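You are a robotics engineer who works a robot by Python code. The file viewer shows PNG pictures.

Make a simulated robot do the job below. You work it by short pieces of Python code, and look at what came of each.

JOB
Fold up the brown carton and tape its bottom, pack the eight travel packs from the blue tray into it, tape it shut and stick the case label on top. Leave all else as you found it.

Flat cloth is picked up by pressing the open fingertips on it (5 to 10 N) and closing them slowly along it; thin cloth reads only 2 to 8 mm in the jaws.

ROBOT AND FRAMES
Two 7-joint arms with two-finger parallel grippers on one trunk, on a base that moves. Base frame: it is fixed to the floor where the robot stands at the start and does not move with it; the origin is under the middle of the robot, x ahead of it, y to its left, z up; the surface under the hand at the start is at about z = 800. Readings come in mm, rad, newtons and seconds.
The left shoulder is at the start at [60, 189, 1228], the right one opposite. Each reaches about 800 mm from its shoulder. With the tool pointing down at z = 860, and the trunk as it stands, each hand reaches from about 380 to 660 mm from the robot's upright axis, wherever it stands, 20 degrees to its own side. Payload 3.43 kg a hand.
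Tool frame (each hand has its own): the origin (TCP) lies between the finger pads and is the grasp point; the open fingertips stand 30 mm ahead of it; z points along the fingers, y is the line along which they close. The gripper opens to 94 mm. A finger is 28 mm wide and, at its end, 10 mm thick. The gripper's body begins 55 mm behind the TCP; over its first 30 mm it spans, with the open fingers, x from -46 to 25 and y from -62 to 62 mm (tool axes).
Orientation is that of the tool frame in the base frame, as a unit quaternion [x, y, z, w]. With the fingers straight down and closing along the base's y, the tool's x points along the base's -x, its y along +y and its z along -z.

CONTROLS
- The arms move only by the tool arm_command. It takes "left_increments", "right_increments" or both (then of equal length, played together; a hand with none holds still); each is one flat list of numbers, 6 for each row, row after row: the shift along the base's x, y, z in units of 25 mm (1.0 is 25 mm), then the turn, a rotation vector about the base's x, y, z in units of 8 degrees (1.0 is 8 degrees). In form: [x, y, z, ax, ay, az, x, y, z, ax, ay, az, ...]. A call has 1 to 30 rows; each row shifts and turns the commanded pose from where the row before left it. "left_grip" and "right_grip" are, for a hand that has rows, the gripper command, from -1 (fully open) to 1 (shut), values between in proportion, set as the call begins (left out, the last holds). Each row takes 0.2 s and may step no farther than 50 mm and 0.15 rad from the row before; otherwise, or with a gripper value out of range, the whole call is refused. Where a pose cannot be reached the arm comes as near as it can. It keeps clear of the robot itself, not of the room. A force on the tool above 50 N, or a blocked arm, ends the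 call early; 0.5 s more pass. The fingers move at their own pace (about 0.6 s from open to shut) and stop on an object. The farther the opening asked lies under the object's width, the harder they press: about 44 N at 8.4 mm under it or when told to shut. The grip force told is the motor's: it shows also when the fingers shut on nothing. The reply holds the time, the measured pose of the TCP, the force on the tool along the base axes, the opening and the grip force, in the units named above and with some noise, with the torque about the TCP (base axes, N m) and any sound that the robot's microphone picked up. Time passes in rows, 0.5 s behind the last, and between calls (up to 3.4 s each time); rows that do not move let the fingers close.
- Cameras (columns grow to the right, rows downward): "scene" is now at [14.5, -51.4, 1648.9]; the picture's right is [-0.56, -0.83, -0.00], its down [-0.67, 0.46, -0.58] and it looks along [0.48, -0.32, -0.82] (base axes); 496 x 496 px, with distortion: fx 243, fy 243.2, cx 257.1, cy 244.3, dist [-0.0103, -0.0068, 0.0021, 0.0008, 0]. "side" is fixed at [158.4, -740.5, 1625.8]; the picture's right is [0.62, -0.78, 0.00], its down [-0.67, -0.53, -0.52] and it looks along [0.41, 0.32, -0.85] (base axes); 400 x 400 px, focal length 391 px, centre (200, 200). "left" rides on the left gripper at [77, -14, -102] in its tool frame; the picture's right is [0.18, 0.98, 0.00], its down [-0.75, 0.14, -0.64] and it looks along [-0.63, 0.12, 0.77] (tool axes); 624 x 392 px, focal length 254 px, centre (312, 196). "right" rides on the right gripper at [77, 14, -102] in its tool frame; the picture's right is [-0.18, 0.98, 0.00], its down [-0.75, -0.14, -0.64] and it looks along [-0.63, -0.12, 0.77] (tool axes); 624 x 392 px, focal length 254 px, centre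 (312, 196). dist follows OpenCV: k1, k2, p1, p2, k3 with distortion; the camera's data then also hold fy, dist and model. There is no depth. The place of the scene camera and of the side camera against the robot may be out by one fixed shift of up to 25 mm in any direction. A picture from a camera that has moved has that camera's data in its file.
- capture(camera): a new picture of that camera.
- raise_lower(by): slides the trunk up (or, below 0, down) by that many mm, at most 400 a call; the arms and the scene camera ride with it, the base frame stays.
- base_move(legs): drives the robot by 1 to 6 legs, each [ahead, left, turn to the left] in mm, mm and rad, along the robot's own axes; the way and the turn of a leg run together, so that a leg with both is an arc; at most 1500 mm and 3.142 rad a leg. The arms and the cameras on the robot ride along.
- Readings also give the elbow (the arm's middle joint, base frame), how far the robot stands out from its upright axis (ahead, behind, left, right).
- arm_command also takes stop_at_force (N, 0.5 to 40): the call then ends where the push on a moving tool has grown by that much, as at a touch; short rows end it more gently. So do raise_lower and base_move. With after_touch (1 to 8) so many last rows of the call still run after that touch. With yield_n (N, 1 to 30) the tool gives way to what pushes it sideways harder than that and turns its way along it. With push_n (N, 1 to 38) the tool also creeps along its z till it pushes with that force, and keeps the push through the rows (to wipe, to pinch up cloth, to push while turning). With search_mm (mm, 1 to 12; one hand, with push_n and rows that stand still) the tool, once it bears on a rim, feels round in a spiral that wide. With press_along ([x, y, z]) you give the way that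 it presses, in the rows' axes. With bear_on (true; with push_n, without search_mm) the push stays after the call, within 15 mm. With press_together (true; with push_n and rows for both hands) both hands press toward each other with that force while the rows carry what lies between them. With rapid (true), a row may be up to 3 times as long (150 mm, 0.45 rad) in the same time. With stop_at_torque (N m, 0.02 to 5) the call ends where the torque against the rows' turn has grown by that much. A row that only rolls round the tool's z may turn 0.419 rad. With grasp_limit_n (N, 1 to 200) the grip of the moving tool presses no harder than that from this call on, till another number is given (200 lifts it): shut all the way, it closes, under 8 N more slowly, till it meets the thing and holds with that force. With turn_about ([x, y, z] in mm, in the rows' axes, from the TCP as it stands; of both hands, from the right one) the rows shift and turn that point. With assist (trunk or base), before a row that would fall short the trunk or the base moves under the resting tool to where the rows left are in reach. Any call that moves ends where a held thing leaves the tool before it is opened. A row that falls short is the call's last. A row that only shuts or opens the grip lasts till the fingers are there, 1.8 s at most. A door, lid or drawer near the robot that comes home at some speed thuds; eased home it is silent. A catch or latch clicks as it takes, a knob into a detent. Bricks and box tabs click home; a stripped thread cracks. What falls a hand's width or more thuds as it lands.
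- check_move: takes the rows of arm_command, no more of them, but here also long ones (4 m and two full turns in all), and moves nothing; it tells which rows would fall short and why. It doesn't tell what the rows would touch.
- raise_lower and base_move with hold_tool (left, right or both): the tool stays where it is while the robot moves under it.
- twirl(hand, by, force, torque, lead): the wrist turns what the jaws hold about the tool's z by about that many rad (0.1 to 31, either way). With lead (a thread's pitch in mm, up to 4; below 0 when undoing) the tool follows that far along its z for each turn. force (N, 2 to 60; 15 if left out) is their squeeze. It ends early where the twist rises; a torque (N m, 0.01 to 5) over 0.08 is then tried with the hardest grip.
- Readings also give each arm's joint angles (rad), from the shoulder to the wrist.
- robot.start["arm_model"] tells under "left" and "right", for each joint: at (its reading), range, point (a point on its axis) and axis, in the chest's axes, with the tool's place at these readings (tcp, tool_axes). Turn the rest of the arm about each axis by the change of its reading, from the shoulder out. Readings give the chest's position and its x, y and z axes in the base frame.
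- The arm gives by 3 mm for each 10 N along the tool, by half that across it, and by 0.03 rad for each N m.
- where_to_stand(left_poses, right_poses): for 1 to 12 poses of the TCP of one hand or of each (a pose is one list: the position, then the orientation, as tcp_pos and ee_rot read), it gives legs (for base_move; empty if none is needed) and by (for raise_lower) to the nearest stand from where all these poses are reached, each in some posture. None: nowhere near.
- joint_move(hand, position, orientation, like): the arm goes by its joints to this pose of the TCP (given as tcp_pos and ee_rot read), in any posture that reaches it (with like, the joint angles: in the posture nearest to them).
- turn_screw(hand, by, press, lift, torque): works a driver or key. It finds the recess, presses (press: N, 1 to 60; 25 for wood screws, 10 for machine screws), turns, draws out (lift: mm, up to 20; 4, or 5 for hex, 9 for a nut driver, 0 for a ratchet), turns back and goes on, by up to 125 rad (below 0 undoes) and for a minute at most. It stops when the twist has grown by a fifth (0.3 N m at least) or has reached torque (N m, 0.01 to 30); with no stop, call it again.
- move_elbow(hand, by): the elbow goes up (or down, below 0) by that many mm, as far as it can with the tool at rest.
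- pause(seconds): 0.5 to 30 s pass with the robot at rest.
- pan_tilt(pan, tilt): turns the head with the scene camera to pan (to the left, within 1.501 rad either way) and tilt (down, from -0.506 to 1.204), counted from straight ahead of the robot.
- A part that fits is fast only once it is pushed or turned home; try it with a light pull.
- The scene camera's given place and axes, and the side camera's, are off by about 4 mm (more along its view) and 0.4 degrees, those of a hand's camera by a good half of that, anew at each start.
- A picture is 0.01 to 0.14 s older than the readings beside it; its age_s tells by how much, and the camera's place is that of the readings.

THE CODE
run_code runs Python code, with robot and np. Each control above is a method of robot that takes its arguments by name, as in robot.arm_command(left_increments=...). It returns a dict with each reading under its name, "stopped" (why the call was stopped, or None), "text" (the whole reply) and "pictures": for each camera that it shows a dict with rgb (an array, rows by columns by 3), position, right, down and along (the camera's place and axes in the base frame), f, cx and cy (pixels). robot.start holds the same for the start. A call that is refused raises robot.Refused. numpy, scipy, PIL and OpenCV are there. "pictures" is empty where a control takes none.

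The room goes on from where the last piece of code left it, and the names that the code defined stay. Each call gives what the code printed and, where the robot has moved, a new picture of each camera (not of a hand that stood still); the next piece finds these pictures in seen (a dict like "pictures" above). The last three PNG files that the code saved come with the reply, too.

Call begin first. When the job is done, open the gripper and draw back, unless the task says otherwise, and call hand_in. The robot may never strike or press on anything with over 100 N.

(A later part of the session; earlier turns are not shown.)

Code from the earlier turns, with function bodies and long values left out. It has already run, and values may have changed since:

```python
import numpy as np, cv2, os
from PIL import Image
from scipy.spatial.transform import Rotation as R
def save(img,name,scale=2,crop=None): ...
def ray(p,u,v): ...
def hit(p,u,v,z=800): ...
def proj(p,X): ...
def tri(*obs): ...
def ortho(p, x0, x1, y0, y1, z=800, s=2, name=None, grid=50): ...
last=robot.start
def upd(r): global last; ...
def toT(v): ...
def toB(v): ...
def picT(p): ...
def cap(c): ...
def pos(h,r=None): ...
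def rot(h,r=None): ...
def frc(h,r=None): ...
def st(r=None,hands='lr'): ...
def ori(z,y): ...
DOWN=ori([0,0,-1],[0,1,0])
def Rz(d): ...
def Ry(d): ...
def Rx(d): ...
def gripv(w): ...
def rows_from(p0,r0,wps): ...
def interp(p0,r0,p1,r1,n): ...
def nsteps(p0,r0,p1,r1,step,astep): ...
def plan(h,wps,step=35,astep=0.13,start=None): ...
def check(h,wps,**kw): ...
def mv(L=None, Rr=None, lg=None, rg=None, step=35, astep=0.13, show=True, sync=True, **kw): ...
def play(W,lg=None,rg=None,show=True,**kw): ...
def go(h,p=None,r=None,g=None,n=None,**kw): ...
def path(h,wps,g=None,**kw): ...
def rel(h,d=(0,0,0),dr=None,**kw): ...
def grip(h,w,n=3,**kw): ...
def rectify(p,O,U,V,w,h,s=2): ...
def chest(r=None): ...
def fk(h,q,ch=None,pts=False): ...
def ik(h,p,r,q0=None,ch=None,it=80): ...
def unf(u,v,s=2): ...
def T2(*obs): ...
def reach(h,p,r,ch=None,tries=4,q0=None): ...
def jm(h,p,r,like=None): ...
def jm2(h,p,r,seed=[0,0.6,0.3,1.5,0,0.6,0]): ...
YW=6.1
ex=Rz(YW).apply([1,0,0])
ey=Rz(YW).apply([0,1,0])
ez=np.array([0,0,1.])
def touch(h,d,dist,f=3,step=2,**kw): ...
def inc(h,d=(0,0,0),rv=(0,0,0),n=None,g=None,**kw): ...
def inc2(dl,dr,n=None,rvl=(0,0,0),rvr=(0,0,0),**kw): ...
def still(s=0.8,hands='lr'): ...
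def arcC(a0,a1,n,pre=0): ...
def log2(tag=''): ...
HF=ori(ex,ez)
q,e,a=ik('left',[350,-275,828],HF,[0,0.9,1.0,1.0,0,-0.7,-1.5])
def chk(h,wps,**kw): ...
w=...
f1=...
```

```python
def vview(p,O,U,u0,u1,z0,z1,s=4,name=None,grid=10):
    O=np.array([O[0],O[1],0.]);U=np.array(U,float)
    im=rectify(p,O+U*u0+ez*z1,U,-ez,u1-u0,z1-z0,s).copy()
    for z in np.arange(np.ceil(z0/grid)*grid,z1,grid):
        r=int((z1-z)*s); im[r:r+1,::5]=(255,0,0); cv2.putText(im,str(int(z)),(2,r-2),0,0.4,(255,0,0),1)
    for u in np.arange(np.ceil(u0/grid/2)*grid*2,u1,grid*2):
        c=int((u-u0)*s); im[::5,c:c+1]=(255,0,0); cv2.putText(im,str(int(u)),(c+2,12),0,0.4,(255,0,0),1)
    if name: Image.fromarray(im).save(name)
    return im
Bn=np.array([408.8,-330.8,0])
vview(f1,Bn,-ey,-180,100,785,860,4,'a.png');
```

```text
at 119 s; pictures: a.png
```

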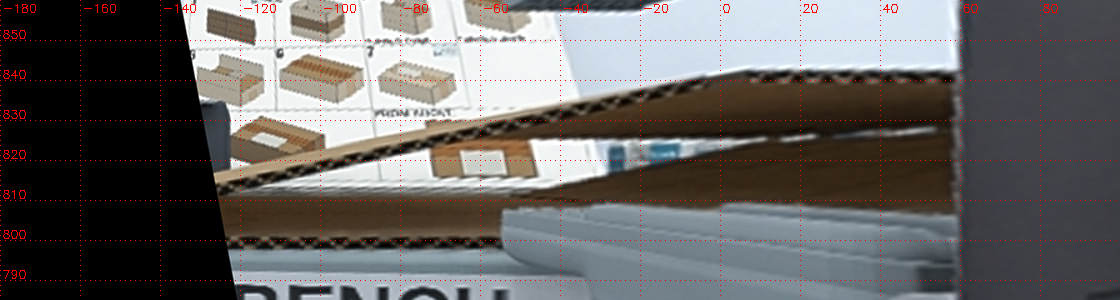

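```python
GR=R.from_rotvec(ex*np.radians(-12.5))*HF
gp=Bn+35*ey+ez*834.5
go('left',gp-50*ex,GR,g=20)
go('left',gp-42*ex,GR)
r=go('left',gp+35*ex,GR,step=8,stop_at_force=4)
a=cap('left'); save(np.rot90(a['rgb'],1),'a.png',1.3)
```

```text
l p [ 355.  -301.2  833. ] z [ 0.99  0.11 -0.  ] y [-0.02  0.21  0.98] F [ 0.8 -0.3 -1.3] T [-0.02 -0.01  0.  ] w 19.9 g 0.1
l p [ 365.3 -299.4  835.5] z [ 1.   0.1 -0. ] y [-0.02  0.22  0.98] F [ 0.2 -0.1  0.3] T [-0.01 -0.02  0.  ] w 19.9 g 0.0
l p [ 440.2 -291.4  833.3] z [0.99 0.11 0.  ] y [-0.02  0.22  0.98] F [-0.4 -0.3 -0.5] T [0.05 0.02 0.01] w 19.9 g 0.0
at 124 s; pictures: scene, left, side, a.png
```

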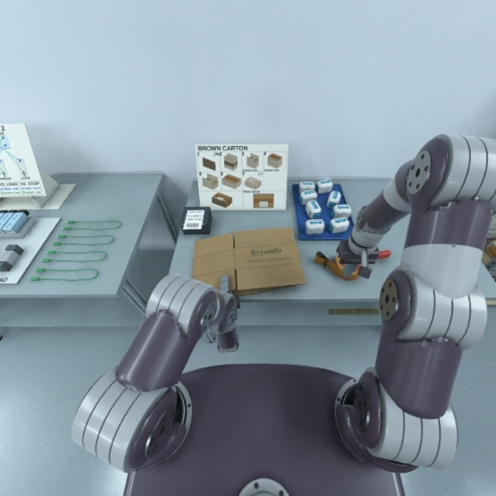

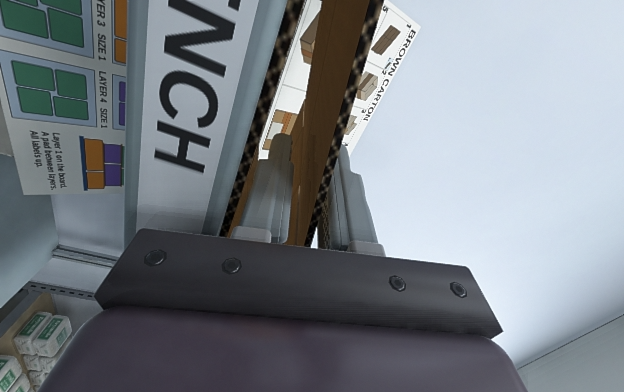

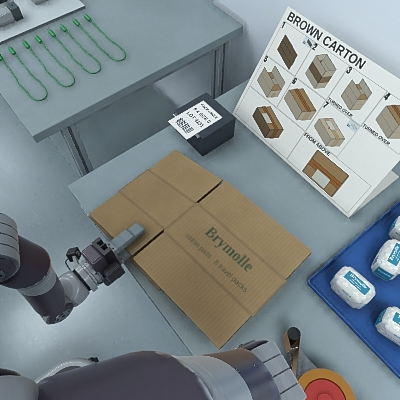

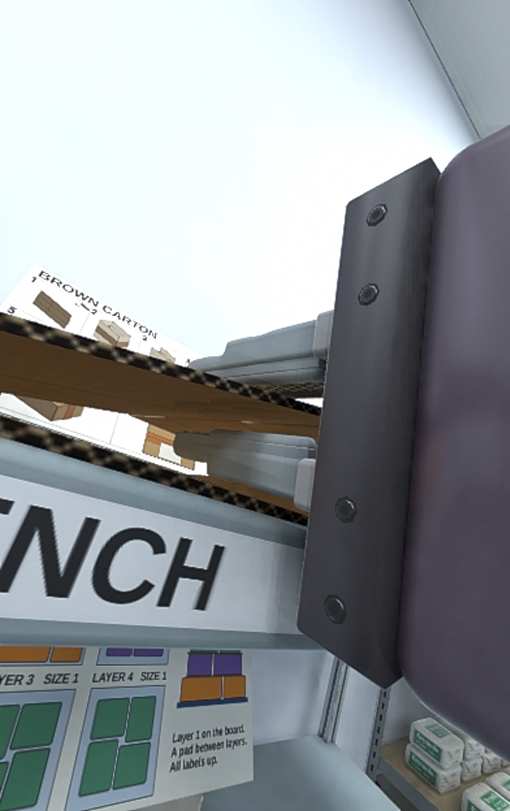

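```python
grip('left',0,5)
G0=rot('left')
def stand(th,xf,y,yaw,m=6):
    t=np.radians(th)
    Rc=Rz(yaw)*Ry(th)
    return (np.array([xf-243*np.cos(t)+34*np.sin(t)*0,y,800+243*np.sin(t)+34*np.cos(t)+m]),Rc*Rz(-YW)*G0)
w=[stand(8,680,-285,5,2),stand(20,665,-260,2.5,4),stand(35,640,-235,0,6)]
if chk('left',w): path('left',w,step=15,astep=0.07)
print(last['left_joint angles'])
```

```text
l p [ 440.  -292.   833.8] z [0.99 0.11 0.  ] y [-0.03  0.21  0.98] F [1.1 0.1 2.9] T [ 0.3  -0.1   0.05] w 6.8 g 43.8
every row is in reach
l p [ 438.7 -236.   973.6] z [ 0.82  0.01 -0.57] y [0.56 0.22 0.8 ] F [-0.9  0.7 -0.6] T [-0.02 -0.08 -0.02] w 6.8 g 44.0
[-0.023, 0.328, 1.162, 1.632, 0.033, -0.948, -1.356]
at 128 s; pictures: scene, left, side
```

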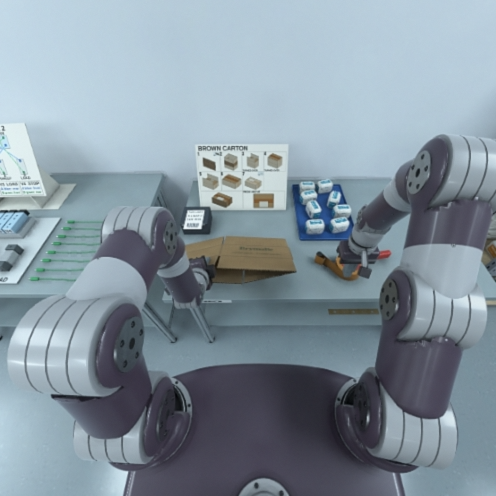

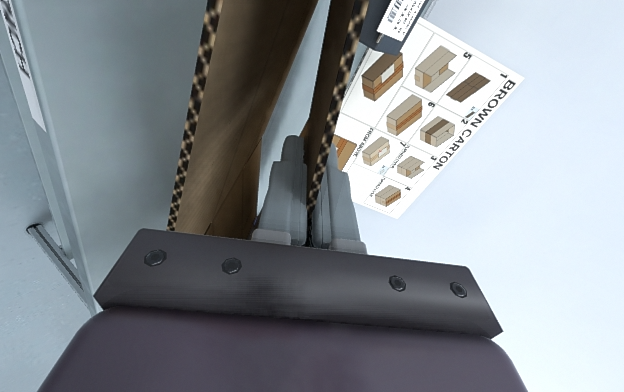

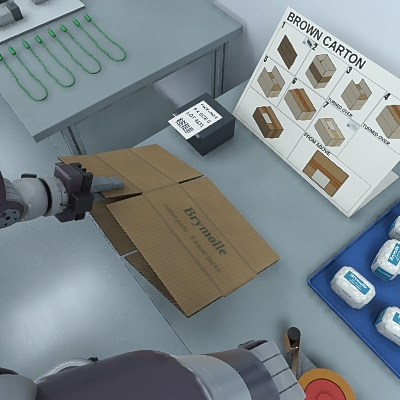

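```python
r=upd(robot.raise_lower(by=110,hold_tool='left')); st(); print(chest()[0])
w=[stand(50,615,-232,0,8),stand(65,570,-232,0,10),stand(78,525,-232,0,12),stand(90,480,-232,0,14)]
if chk('left',w): path('left',w,step=15,astep=0.07)
print(last['left_joint angles'])
```

```text
l p [ 438.9 -236.5  973.3] z [ 0.82  0.01 -0.57] y [0.56 0.22 0.8 ] F [-0.1 -0.4 -0.6] T [ 0.05 -0.08 -0.02] w 6.8 g 43.9
r p [ 387.1 -681.6 1140.3] z [ 0.  0. -1.] y [-0.  1.  0.] F [0.5 0.2 0.3] T [-0.01  0.03  0.  ] w 0.0 g 33.6
[ -40.89 -418.85 1339.5 ]
every row is in reach
l p [ 480.4 -232.1 1055.2] z [-0.  0. -1.] y [ 0.98  0.21 -0.  ] F [-1.  -0.3 -0.7] T [-0.13 -0.07  0.05] w 6.8 g 44.3
[-0.002, 1.044, -0.044, 1.595, -0.01, 0.545, -1.342]
at 134 s; pictures: scene, right, left, side
```

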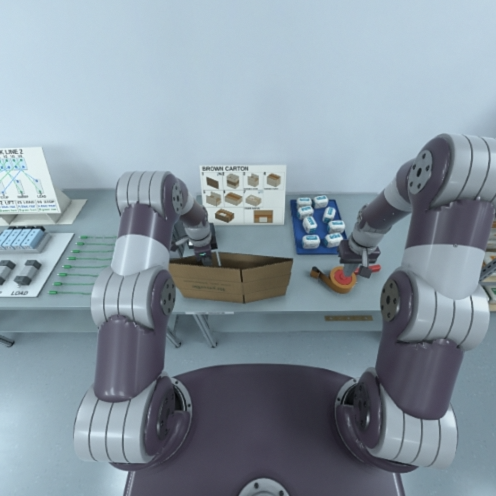

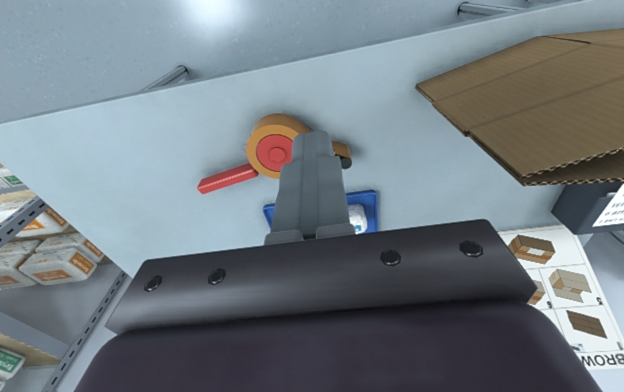

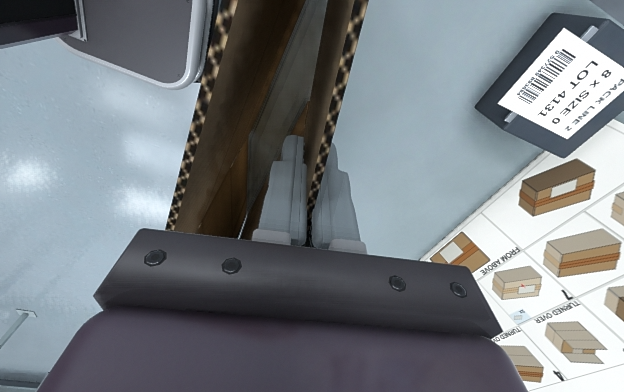

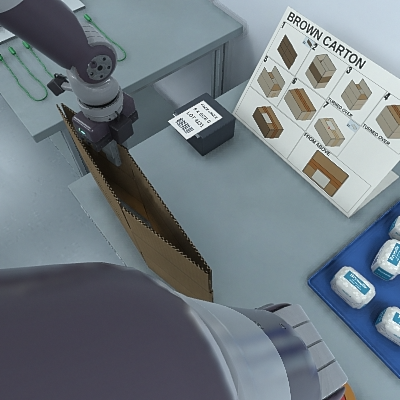

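```python
r=upd(robot.base_move(legs=[[85,0,0]])); st(); print(chest()[0])
GL=rot('left')
w=[([480,-600,1160],Rz(-40)*DOWN),(pos('left')+[-50,-240,105],GL)]
if chk('right',w): path('right',w,g=40)
cr=cap('right'); cs=cap('scene')
ortho(cr,440,660,-560,-200,1090,3,'a.png',25)
ortho(cs,440,660,-560,-50,1090,2.2,'b.png',25);
```

```text
l p [ 565.3 -231.7 1055.6] z [ 0.01  0.01 -1.  ] y [0.98 0.21 0.01] F [ 0.4 -1.  -1.6] T [ 0.03 -0.1  -0.01] w 6.8 g 44.7
r p [ 473.2 -679.  1139.6] z [-0. -0. -1.] y [-0.  1. -0.] F [-0.2  0.5  0. ] T [-0.03  0.02  0.02] w 0.0 g 34.5
[  47.16 -419.24 1338.6 ]
every row is in reach
r p [ 518.2 -470.3 1162.9] z [ 0.    0.01 -1.  ] y [0.98 0.21 0.01] F [-0.7  0.1  0. ] T [ 0.01 -0.01 -0.04] w 40.2 g 0.0
at 139 s; pictures: scene, right, left, side, a.png, b.png
```

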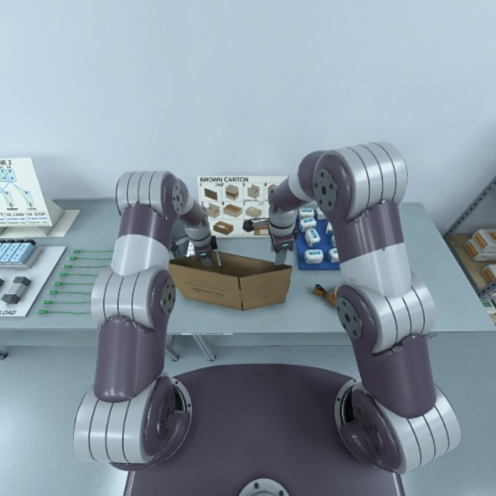

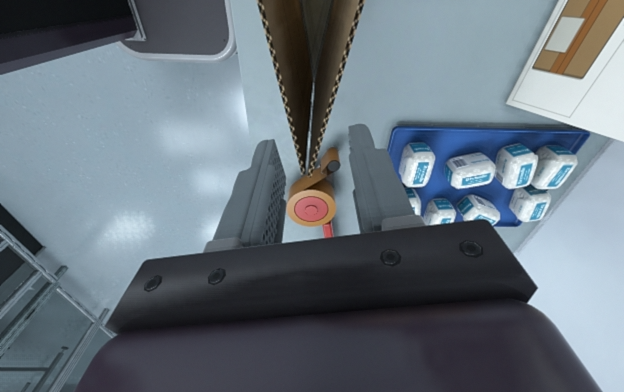

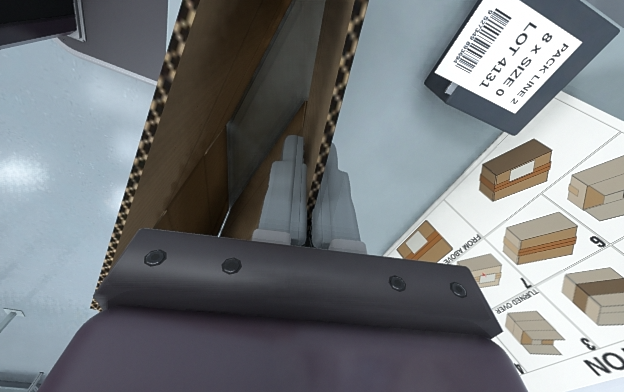

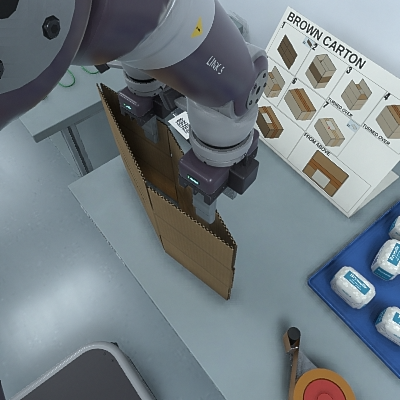

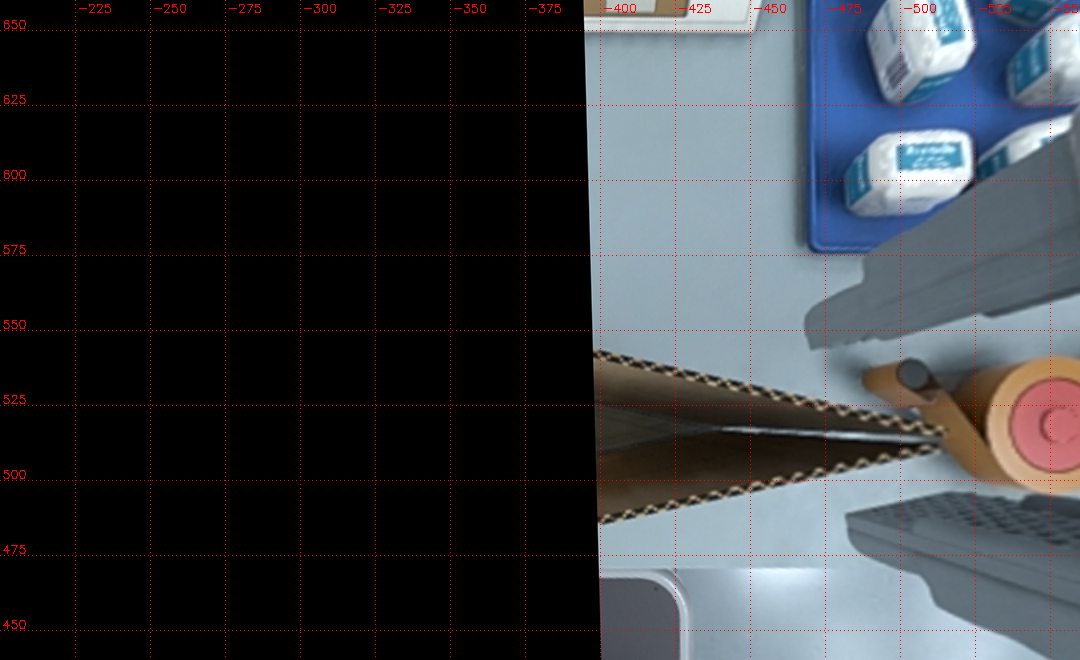

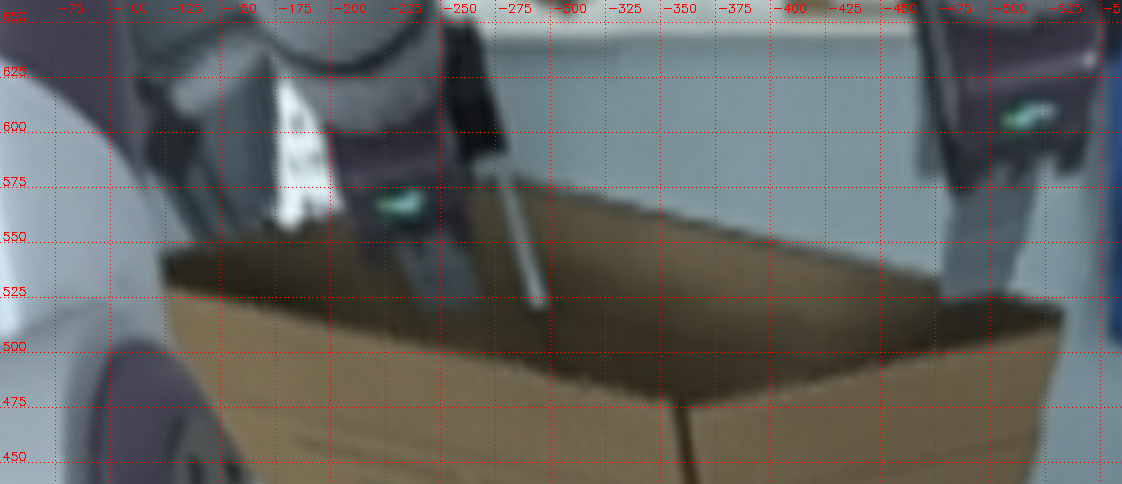

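```python
go('right',[490,-415,1140],GL,g=30)
go('right',[490,-415,1128],GL)
cr=cap('right'); save(cr,'a.png',1.5)
r=go('right',[490,-415,1056],GL,step=8,stop_at_force=3)
```

```text
r p [ 490.4 -417.  1140.5] z [ 0.    0.01 -1.  ] y [0.98 0.21 0.  ] F [ 0.4 -0.3  0.1] T [ 0.01  0.   -0.02] w 30.1 g 0.1
r p [ 488.2 -414.3 1125.4] z [ 0.    0.01 -1.  ] y [0.98 0.21 0.  ] F [ 0.2 -0.4  0.2] T [ 0.01  0.   -0.02] w 30.1 g 0.1
r p [ 489.1 -415.6 1056.8] z [ 0.01  0.01 -1.  ] y [0.98 0.21 0.01] F [ 0.5 -0.6  0.1] T [-0.01 -0.02  0.02] w 30.1 g 0.0
at 144 s; pictures: scene, right, side, a.png
```

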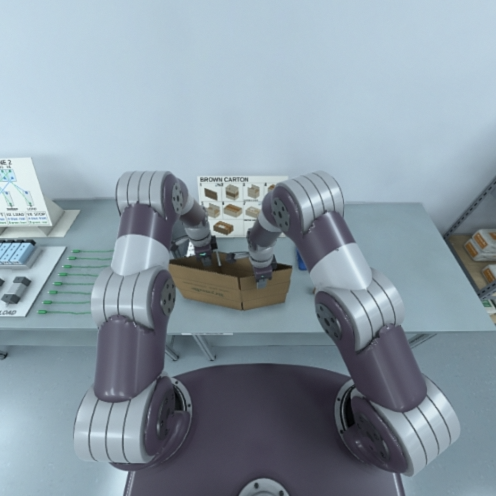

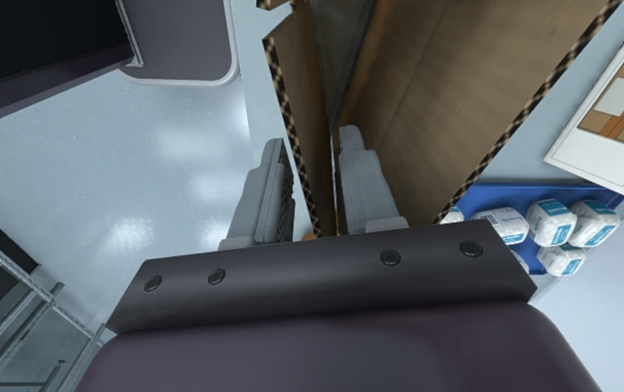

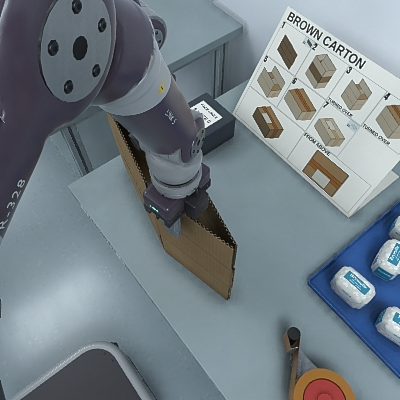

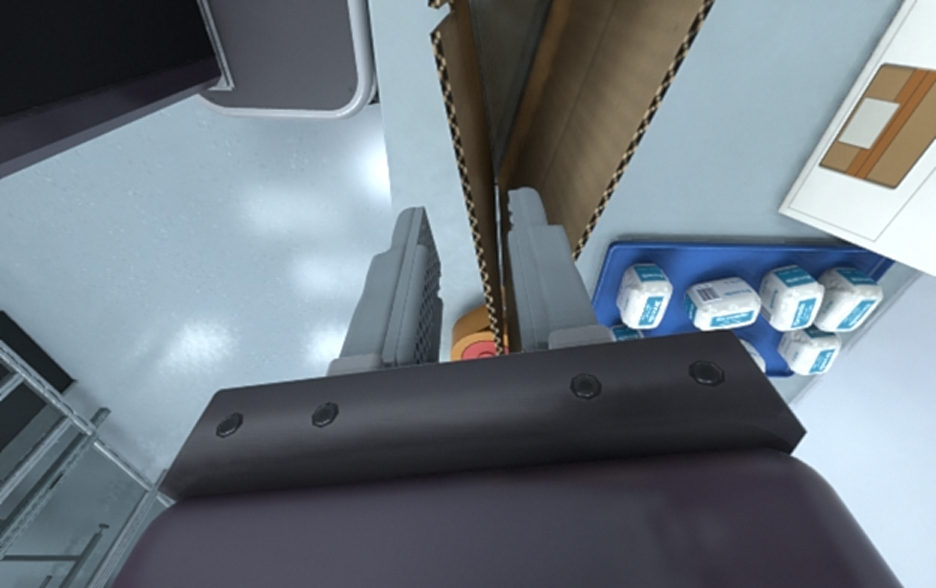

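```python
grip('right',0,5); still(0.6)
def u2(deg): t=np.radians(deg); return np.array([np.cos(t),np.sin(t),0])
def azi(v): return np.degrees(np.arctan2(v[1],v[0]))
def yawof(h): return azi(-rot(h).as_matrix()[:,0])   # direction of the tool's -x
Lc=257.; Wc=179.
al=0.5*(yawof('left')+yawof('right')); dv=pos('right')-pos('left')
ph=np.degrees(np.arcsin(-dv@u2(al+90)/Lc)); ds=dv@u2(al)-Lc*np.cos(np.radians(ph))
sL=141; sR=sL+ds
M0=pos('left')+Lc/2*u2(al-ph)-(sL-Wc/2)*u2(al)
print(al,ph,ds,M0)
def hands(M,al,ph):
    d=u2(al-ph);a=u2(al);M=np.array(M,float)
    return (M-Lc/2*d+(sL-Wc/2)*a,Rz(al)*DOWN),(M+Lc/2*d+(sR-Wc/2)*a,Rz(al)*DOWN)
def openmove(s0,s1,n,**kw):
    W={'left':[],'right':[]}
    prev=hands(*s0)
    for k in range(1,n+1):
        t=k/n; cur=hands(*[np.array(a)*(1-t)+np.array(b)*t for a,b in zip(s0,s1)])
        for i,h in enumerate(('left','right')): W[h]+=rows_from(prev[i][0],prev[i][1],[cur[i]])
        prev=cur
    return play(W,**kw)
s0=(M0,al,ph); s1=(np.array([530,-330,M0[2]+3]),-55,45)
openmove(s0,s1,10,stop_at_force=12,show=False); still(0.6)
```

```text
r p [ 489.2 -415.3 1056.8] z [ 0.01  0.01 -1.  ] y [0.98 0.22 0.01] F [-0.9 -1.9  2.5] T [ 0.34  0.08 -0.07] w 6.7 g 43.3
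l p [ 566.3 -231.  1056.5] z [ 0.    0.01 -1.  ] y [0.98 0.21 0.01] F [ 0.   0.8 -0.5] T [-0.39 -0.1  -0.05] w 6.8 g 44.4
r p [ 489.2 -415.2 1056.8] z [ 0.01  0.01 -1.  ] y [0.98 0.22 0.01] F [-0.8 -0.7  1.8] T [ 0.34  0.1  -0.04] w 6.7 g 43.4
-77.55884569682375 26.580509031445846 -66.59489098496931 [ 523.83 -305.29 1056.5 ]
l p [ 582.  -244.4 1058.9] z [ 0.    0.01 -1.  ] y [0.82 0.57 0.01] F [ 0.2  4.  -0.9] T [-0.21 -0.39 -0.2 ] w 6.8 g 44.4
r p [ 499.2 -443.8 1058.3] z [ 0.    0.01 -1.  ] y [0.82 0.57 0.01] F [-0.4 -4.1 -0.1] T [ 0.22  0.32 -0.09] w 6.7 g 43.9
at 149 s; pictures: scene, right, left, side
```

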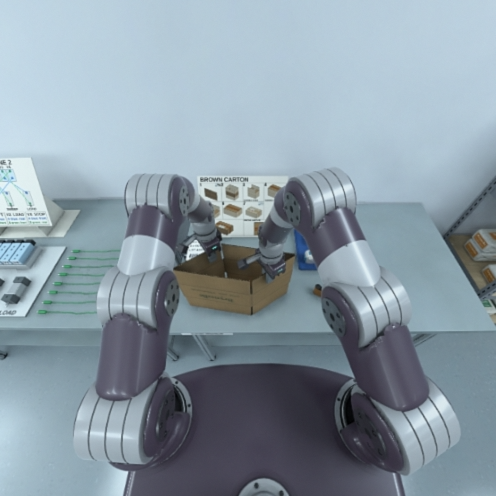

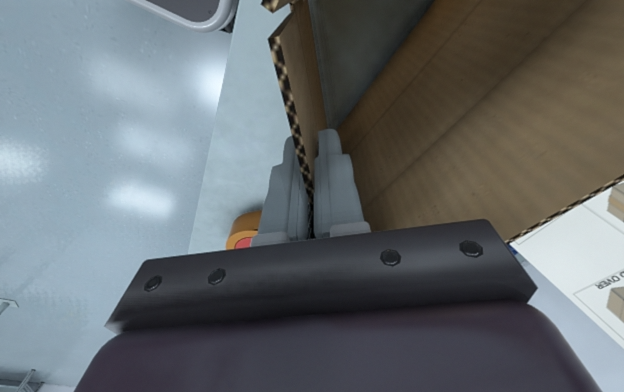

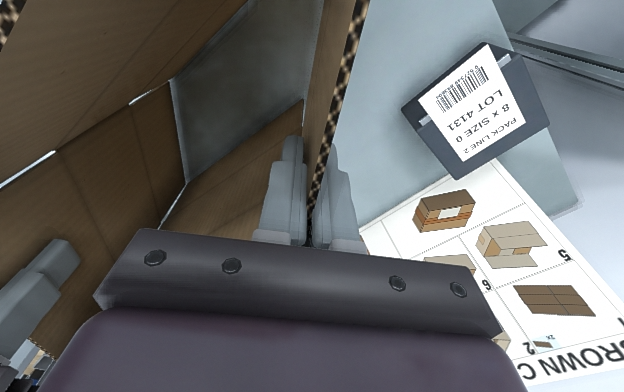

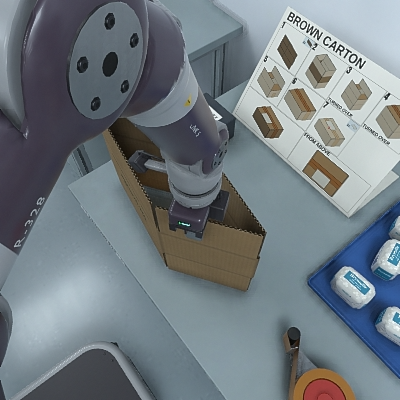

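```python
def flog(s):
    upd(robot.pause(seconds=0.6)); d=u2(s[1]-s[2]); t=u2(s[1]-s[2]-90)
    F=(frc('right')-frc('left'))/2
    print('phi',s[2],'radial %.1f tang %.1f z %.1f'%(F@d,F@t,F[2]),'Tl',toT(last['left_torque']).round(2),'Tr',toT(last['right_torque']).round(2))
sc=s1; flog(sc)
for s in [(np.array([530,-345,M0[2]+3]),-28,68),(np.array([530,-360,M0[2]+3]),0,90),(np.array([530,-360,M0[2]+3]),15,110),(np.array([530,-360,M0[2]+3]),30,130)]:
    r=openmove(sc,s,10,stop_at_force=12,show=False)
    if r['stopped'] or 'short' in r['text']: st(); break
    sc=s; flog(sc)
```

```text
phi 45 radial 4.6 tang -0.5 z 0.2 Tl [-0.21 -0.34 -0.23] Tr [ 0.19  0.31 -0.15]
phi 68 radial 3.8 tang -1.3 z -0.1 Tl [ 0.2  -0.05 -0.15] Tr [-0.18  0.02 -0.29]
phi 90 radial 4.2 tang -0.5 z -0.2 Tl [ 0.34 -0.17 -0.27] Tr [-0.29  0.16 -0.33]
phi 110 radial 6.9 tang -1.5 z -0.0 Tl [ 0.38  0.14 -0.34] Tr [-0.38 -0.23 -0.34]
phi 130 radial 9.5 tang -1.0 z 0.2 Tl [ 0.39  0.3  -0.29] Tr [-0.34 -0.37 -0.42]
at 162 s; pictures: scene, right, left, side
```

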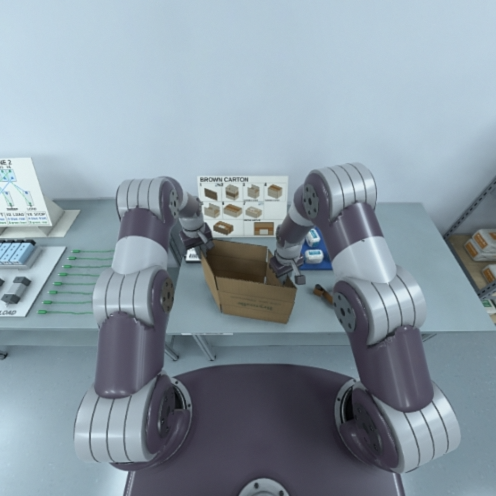

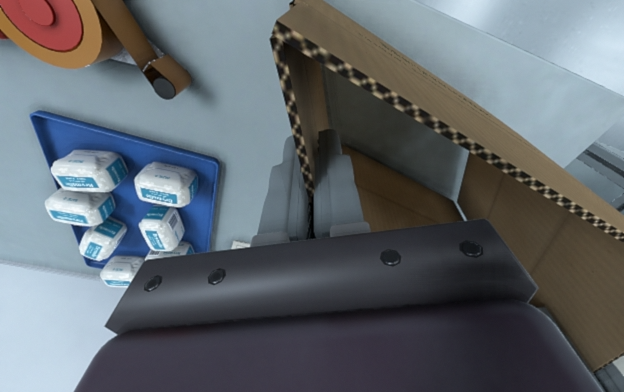

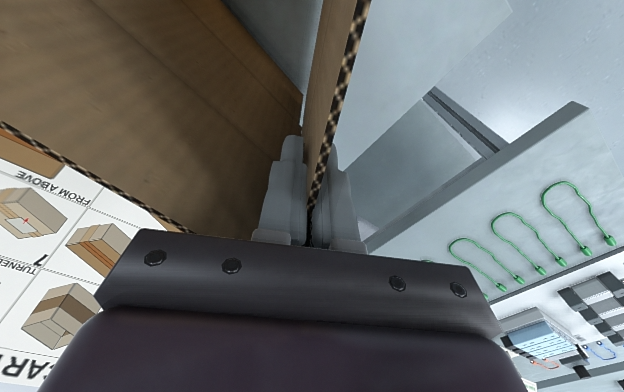

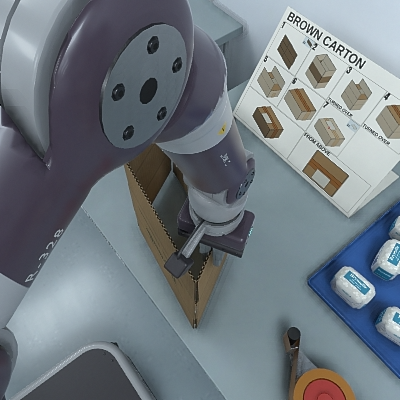

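```python
def flog(s,T=3):
    upd(robot.pause(seconds=T)); d=u2(s[1]-s[2]); t=u2(s[1]-s[2]-90)
    F=(frc('right')-frc('left'))/2
    print('phi',s[2],'radial %.1f tang %.2f z %.1f'%(F@d,F@t,F[2]),'Tl',toT(last['left_torque']).round(2),'Tr',toT(last['right_torque']).round(2))
flog(sc);flog(sc)
Mc=np.array([530,-360,M0[2]+3])
for s in [(Mc,15,110),(Mc,7,100),(Mc,0,90),(Mc,-5,80),(Mc,0,90)]:
    r=openmove(sc,s,6,stop_at_force=12,show=False)
    if r['stopped'] or 'short' in r['text']: st(); break
    sc=s; flog(sc)
```

```text
phi 130 radial 9.3 tang -1.30 z 0.6 Tl [ 0.39  0.28 -0.33] Tr [-0.34 -0.4  -0.44]
phi 130 radial 9.3 tang -1.06 z -0.1 Tl [ 0.39  0.33 -0.3 ] Tr [-0.32 -0.36 -0.36]
phi 110 radial 5.3 tang -0.20 z 0.1 Tl [ 0.33  0.14 -0.15] Tr [-0.37 -0.16 -0.22]
phi 100 radial 7.6 tang -0.56 z 0.2 Tl [ 0.44  0.01 -0.2 ] Tr [-0.41 -0.03 -0.3 ]
phi 90 radial 6.2 tang 0.61 z -0.2 Tl [ 0.4  -0.01 -0.19] Tr [-0.42 -0.07 -0.2 ]
phi 80 radial 4.9 tang 0.07 z 0.0 Tl [ 0.27 -0.1  -0.03] Tr [-0.31  0.   -0.15]
phi 90 radial 5.1 tang -0.41 z -0.2 Tl [ 0.29  0.05 -0.06] Tr [-0.3  -0.02 -0.2 ]
at 191 s; pictures: scene, right, left, side
```

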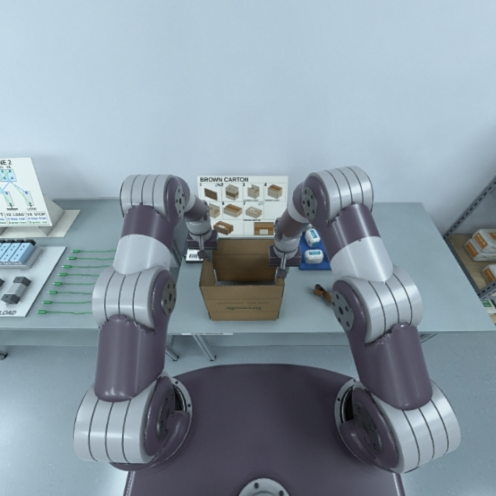

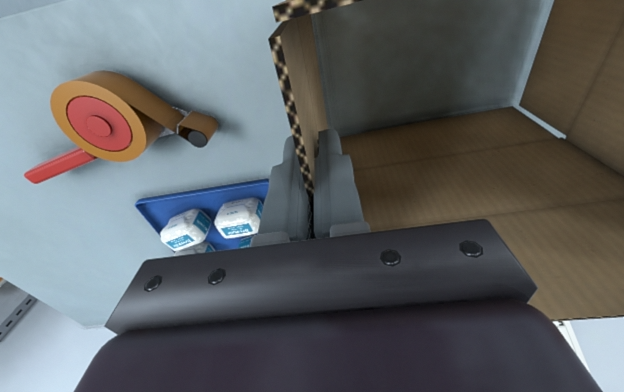

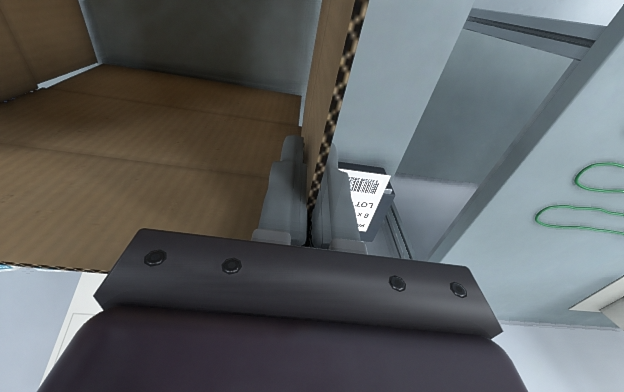

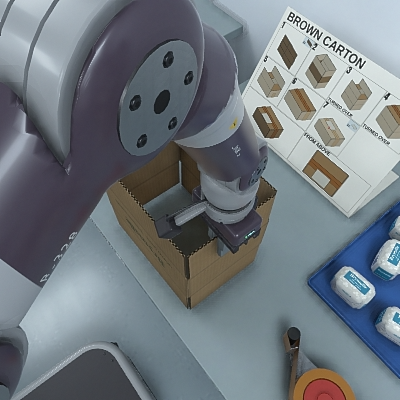

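```python
inc2([0,-39,0],[0,-41,0],n=4,show=False)
row=np.r_[0,0,-1.5/25,0,0,0]
r=play({'left':[row]*16,'right':[row]*16},stop_at_force=2.5)
still(0.8)
play({'left':[np.zeros(6)]*4,'right':[np.zeros(6)]*4},lg=45,rg=45)
inc2([0,0,100],[0,0,100],n=6)
```

```text
l p [ 581.6 -269.8 1057.7] z [-0.01  0.02 -1.  ] y [0.   1.   0.02] F [0.1 2.3 0.1] T [ 0.15 -0.06 -0.06] w 6.9 g 43.8
r p [ 516.2 -532.5 1057.4] z [-0.01  0.   -1.  ] y [0. 1. 0.] F [ 0.6 -1.9  0.8] T [-0.09 -0.07 -0.07] w 6.6 g 44.2
STOPPED stopped in row 3 (right hand): the force on the tool changed by as much as was asked; the commanded pose now lies on the row's line, as far along as the tool got
l p [ 581.8 -269.6 1057.6] z [-0.01  0.02 -1.  ] y [0.01 1.   0.02] F [-0.5  3.3 -1.1] T [ 0.18 -0.02 -0.1 ] w 6.9 g 44.5
r p [ 516.1 -532.  1057.4] z [-0.01  0.   -1.  ] y [0.01 1.   0.  ] F [-0.5 -3.3 -0.9] T [-0.17 -0.05 -0.05] w 6.6 g 44.1
l p [ 581.3 -270.3 1057.6] z [-0.01  0.01 -1.  ] y [0.   1.   0.01] F [ 0.2 -0.6  0.7] T [0.   0.04 0.  ] w 44.9 g 0.0
r p [ 515.7 -531.4 1057.7] z [-0.01  0.01 -1.  ] y [-0.    1.    0.01] F [-0.5 -0.3  0.4] T [-0.01 -0.02  0.04] w 44.8 g 0.1
l p [ 579.2 -270.1 1156.6] z [-0.01  0.01 -1.  ] y [0.   1.   0.01] F [0.3 0.2 1. ] T [0.02 0.   0.02] w 44.9 g 0.1
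r p [ 516.4 -532.  1156.9] z [-0.01  0.01 -1.  ] y [-0.    1.    0.01] F [ 0.7 -0.5  0. ] T [0.01 0.   0.03] w 44.8 g 0.0
at 197 s; pictures: scene, right, left, side
```

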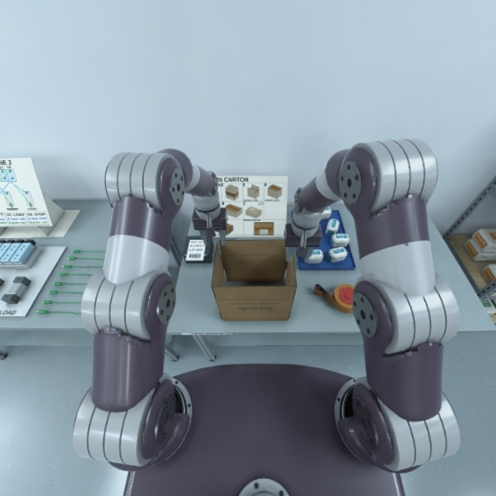

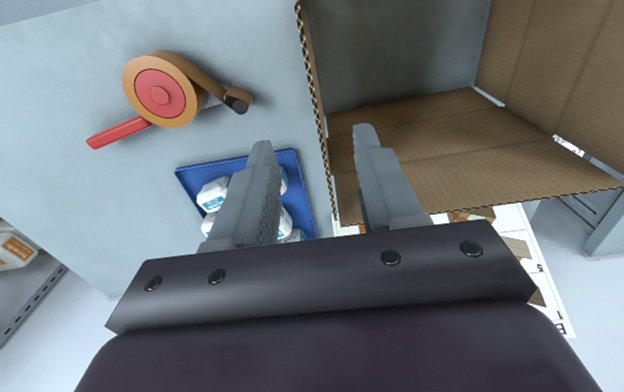

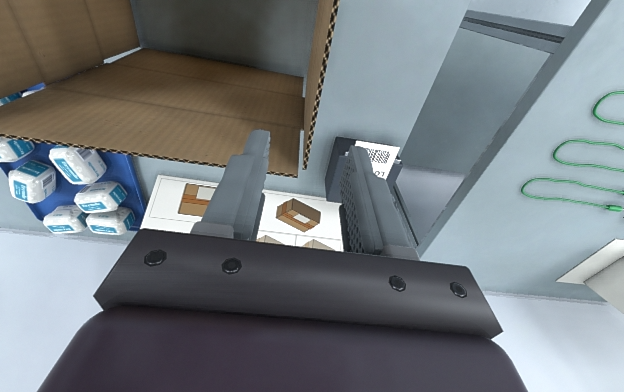

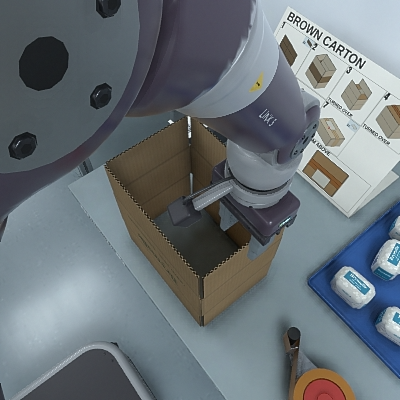

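```python
LO=Rz(-90)*DOWN; RO=Rz(90)*DOWN
mv(L=[([530,-240,1190],LO)],Rr=[([530,-560,1190],RO)],lg=94,rg=94)
cl=cap('left');cr=cap('right')
a=ortho(cl,400,660,-570,-230,1081,3,None,20); b=ortho(cr,400,660,-570,-230,1081,3,None,20)
save(a,'a.png',1);save(b,'b.png',1)
```

```text
l p [ 531.4 -242.  1190.2] z [ 0.  0. -1.] y [1. 0. 0.] F [-0.1  0.3 -0.6] T [-0.02  0.01  0.02] w 94.0 g 0.2
r p [ 527.2 -558.8 1191. ] z [ 0.  0. -1.] y [-1.  0.  0.] F [ 0.1 -0.4  0.1] T [-0.   -0.03  0.03] w 93.8 g 0.0
at 200 s; pictures: scene, right, left, side, a.png, b.png
```

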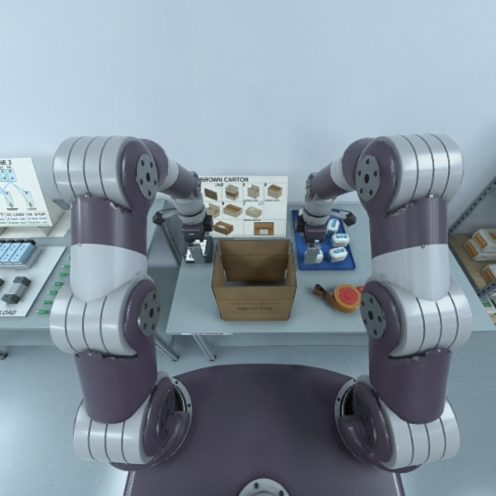

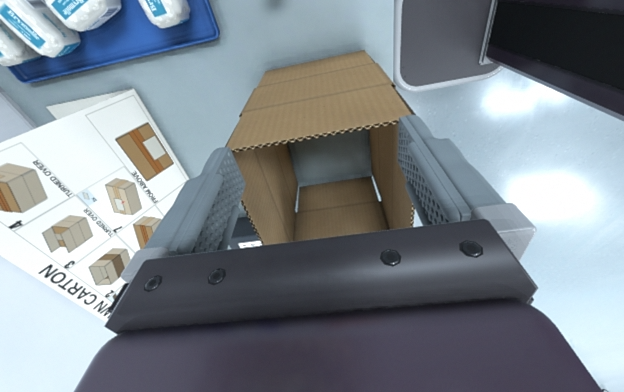

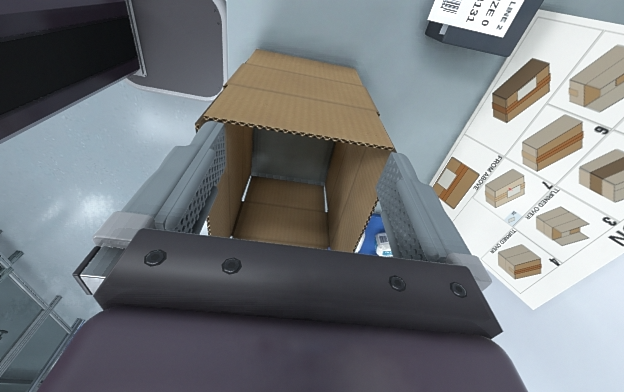

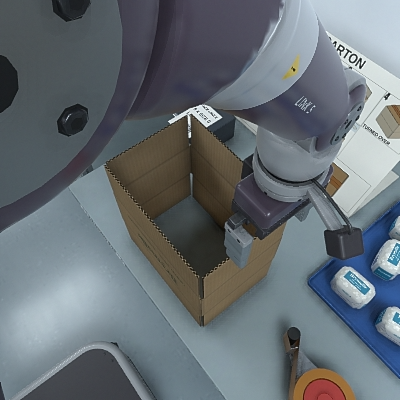

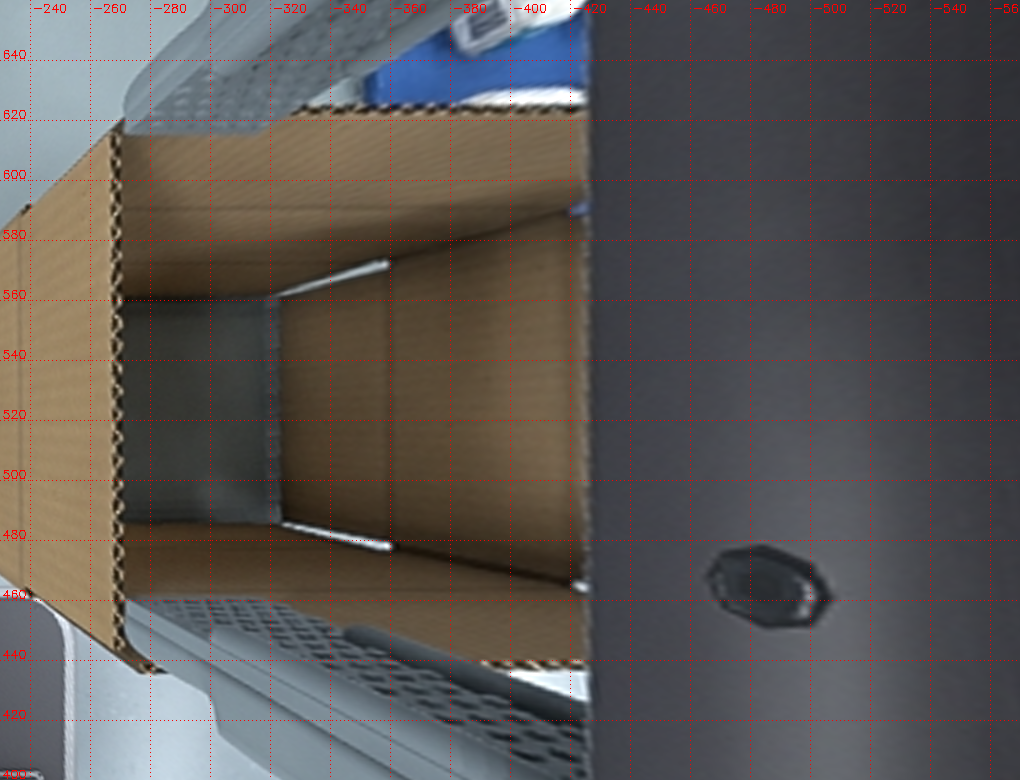

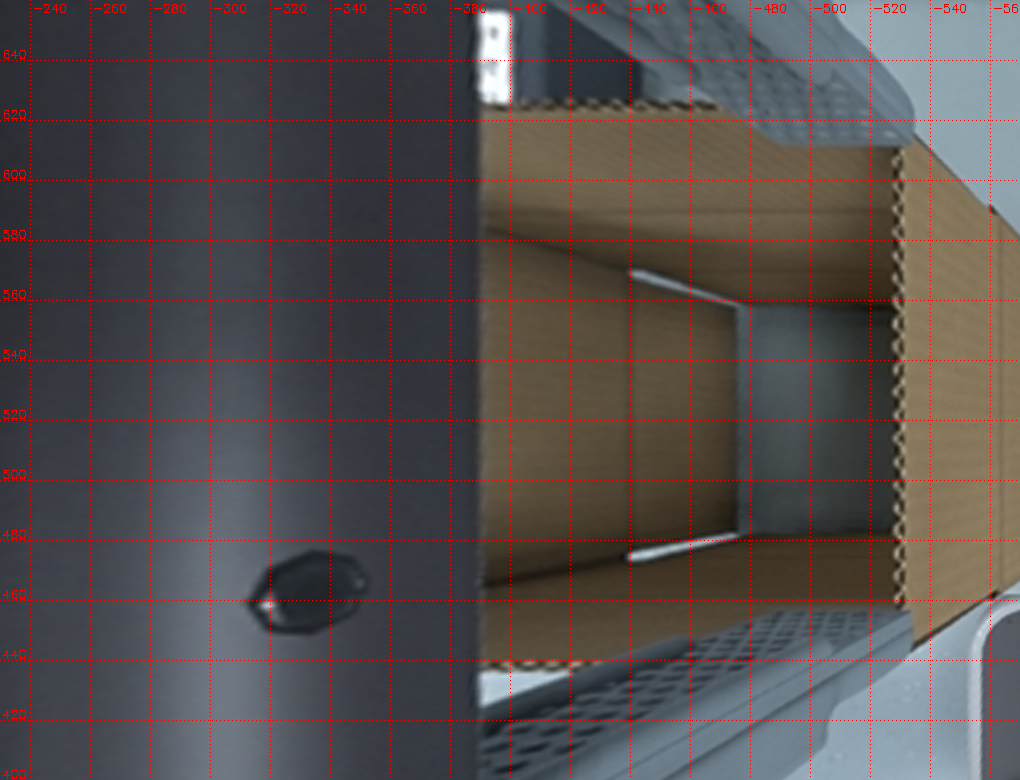

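```python
def flap_tcp(hinge,inw,beta,r,Rt,t=2.0,half=(14,0)):
    # put the fingertip on a flap: r is the distance from the hinge to the middle of the tip's face when it lies flush
    b=np.radians(beta); inw=np.array(inw,float)
    f=inw*np.sin(b)+ez*np.cos(b); n=-inw*np.cos(b)+ez*np.sin(b)
    Mx=Rt.as_matrix()
    cs=[Mx@np.array([sx*half[0],sy*half[1],30.]) for sx in (1,-1) for sy in (1,-1)]
    ax=np.cross(inw,ez); cs=[c-ax*(c@ax) for c in cs]
    c=min(cs,key=lambda c:c@n); mid=np.mean(cs,axis=0)
    hw=np.linalg.norm(c-mid); sg=np.sign((c-mid)@inw)
    return np.array(hinge,float)+f*(r+sg*hw)+n*t-c
HL=np.array([531,-269.5,991.]);HR=np.array([531,-529.5,991.])
LT=Rx(-15)*LO; RTt=Rx(15)*RO
print(LT.as_matrix()[:,2],RTt.as_matrix()[:,2])
def sf(beta,t=2,r=60): return (flap_tcp(HL,[0,-1,0],beta,r,LT,t),LT),(flap_tcp(HR,[0,1,0],beta,r,RTt,t),RTt)
l,r_=sf(0,15); print(l[0],r_[0],sf(118)[0][0],sf(118)[1][0])
mv(L=[(l[0]+[0,0,70],LT),l],Rr=[(r_[0]+[0,0,70],RTt),r_],lg=50,rg=50,step=20)
bs=[0,10,20,30,40,50,60]
mv(L=[sf(b)[0] for b in bs],Rr=[sf(b)[1] for b in bs],step=8); still(1)
```

```text
[ 0.   -0.26 -0.97] [ 0.    0.26 -0.97]
[ 531.   -233.21 1090.35] [ 531.   -565.79 1090.35] [ 531.   -316.81 1003.77] [ 531.   -482.19 1003.77]
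l p [ 532.5 -230.  1091.5] z [-0.01 -0.26 -0.97] y [ 1.   -0.   -0.01] F [ 0.  -0.1 -0.4] T [-0.02 -0.04  0.02] w 49.3 g 0.1
r p [ 533.7 -565.5 1087.6] z [ 0.    0.26 -0.97] y [-1.  0. -0.] F [-0.6 -0.   0.8] T [ 0.    0.   -0.04] w 50.2 g 0.0
l p [ 528.1 -313.8 1055.2] z [ 0.   -0.26 -0.97] y [ 1. -0.  0.] F [1.2 1.3 2.5] T [ 0.02 -0.03  0.02] w 49.3 g 0.0
r p [ 531.9 -487.5 1058. ] z [-0.    0.26 -0.97] y [-1.  0.  0.] F [-1.5 -1.9  2.1] T [-0.03  0.03 -0.03] w 50.5 g 0.0
l p [ 527.7 -313.7 1055.3] z [ 0.   -0.26 -0.97] y [ 1. -0.  0.] F [1.3 0.7 1.8] T [-0.01  0.01  0.01] w 49.5 g 0.1
r p [ 531.9 -487.7 1058.2] z [ 0.    0.26 -0.96] y [-1.  0. -0.] F [-0.3 -0.9  1.9] T [-0.02  0.01 -0.02] w 50.5 g 0.0
at 207 s; pictures: scene, right, left, side
```

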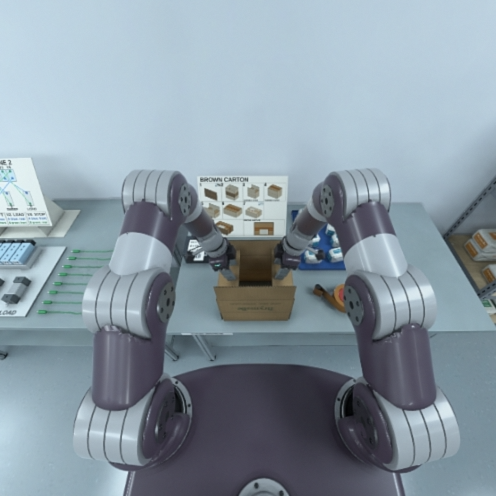

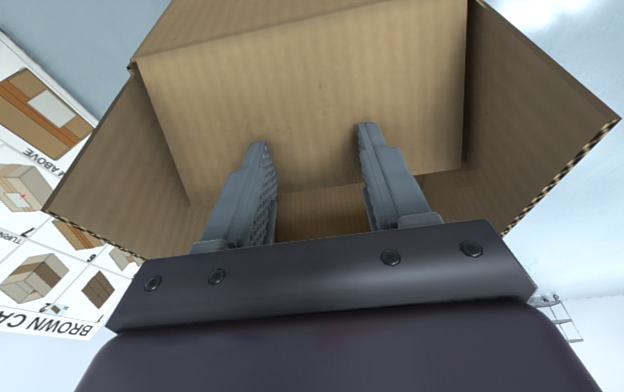

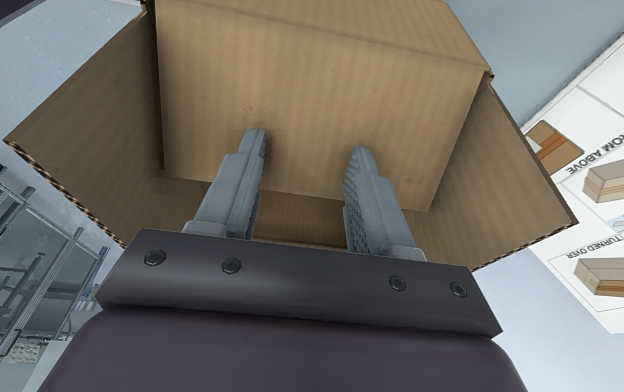

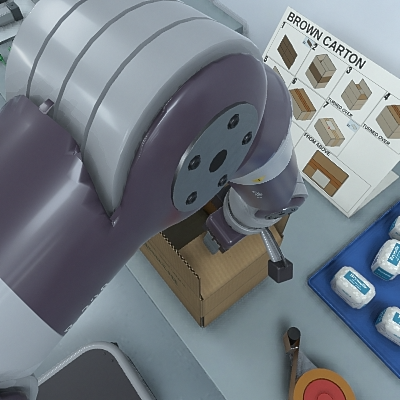

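```python
bs=[70,80,90,100,110,122]
mv(L=[sf(b)[0] for b in bs],Rr=[sf(b)[1] for b in bs],step=8); still(2)
bs=[105,90,75,60]
mv(L=[sf(b)[0] for b in bs]+[([531,-255,1130],LT)],Rr=[sf(b)[1] for b in bs]+[([531,-545,1130],RTt)],step=15)
cl=cap('left');cr=cap('right')
```

```text
l p [ 533.3 -316.3 1001.6] z [-0.   -0.26 -0.96] y [ 1. -0.  0.] F [-0.5 -4.2  3.5] T [-0.15  0.06  0.03] w 49.6 g 0.0
r p [ 528.1 -483.  1000.1] z [ 0.    0.26 -0.97] y [-1. -0. -0.] F [-0.2  3.5  3.5] T [ 0.07 -0.01  0.03] w 50.5 g 0.1
l p [ 533.3 -316.1 1001.2] z [ 0.   -0.26 -0.96] y [ 1. -0.  0.] F [-0.4 -3.7  2.6] T [-0.1   0.07  0.08] w 49.6 g 0.1
r p [ 528.  -483.2  999.8] z [ 0.    0.26 -0.97] y [-1. -0. -0.] F [-0.5  2.9  3.2] T [ 0.08 -0.    0.02] w 50.5 g 0.1
l p [ 529.2 -253.1 1130.8] z [ 0.   -0.26 -0.97] y [1.   0.01 0.  ] F [-0.3  0.2  0. ] T [-0.    0.01 -0.03] w 49.6 g 0.0
r p [ 533.6 -544.4 1128.5] z [ 0.    0.26 -0.97] y [-1.  0. -0.] F [ 0.5  0.9 -0.1] T [-0.01 -0.    0.  ] w 50.5 g 0.2
at 215 s; pictures: scene, right, left, side
```

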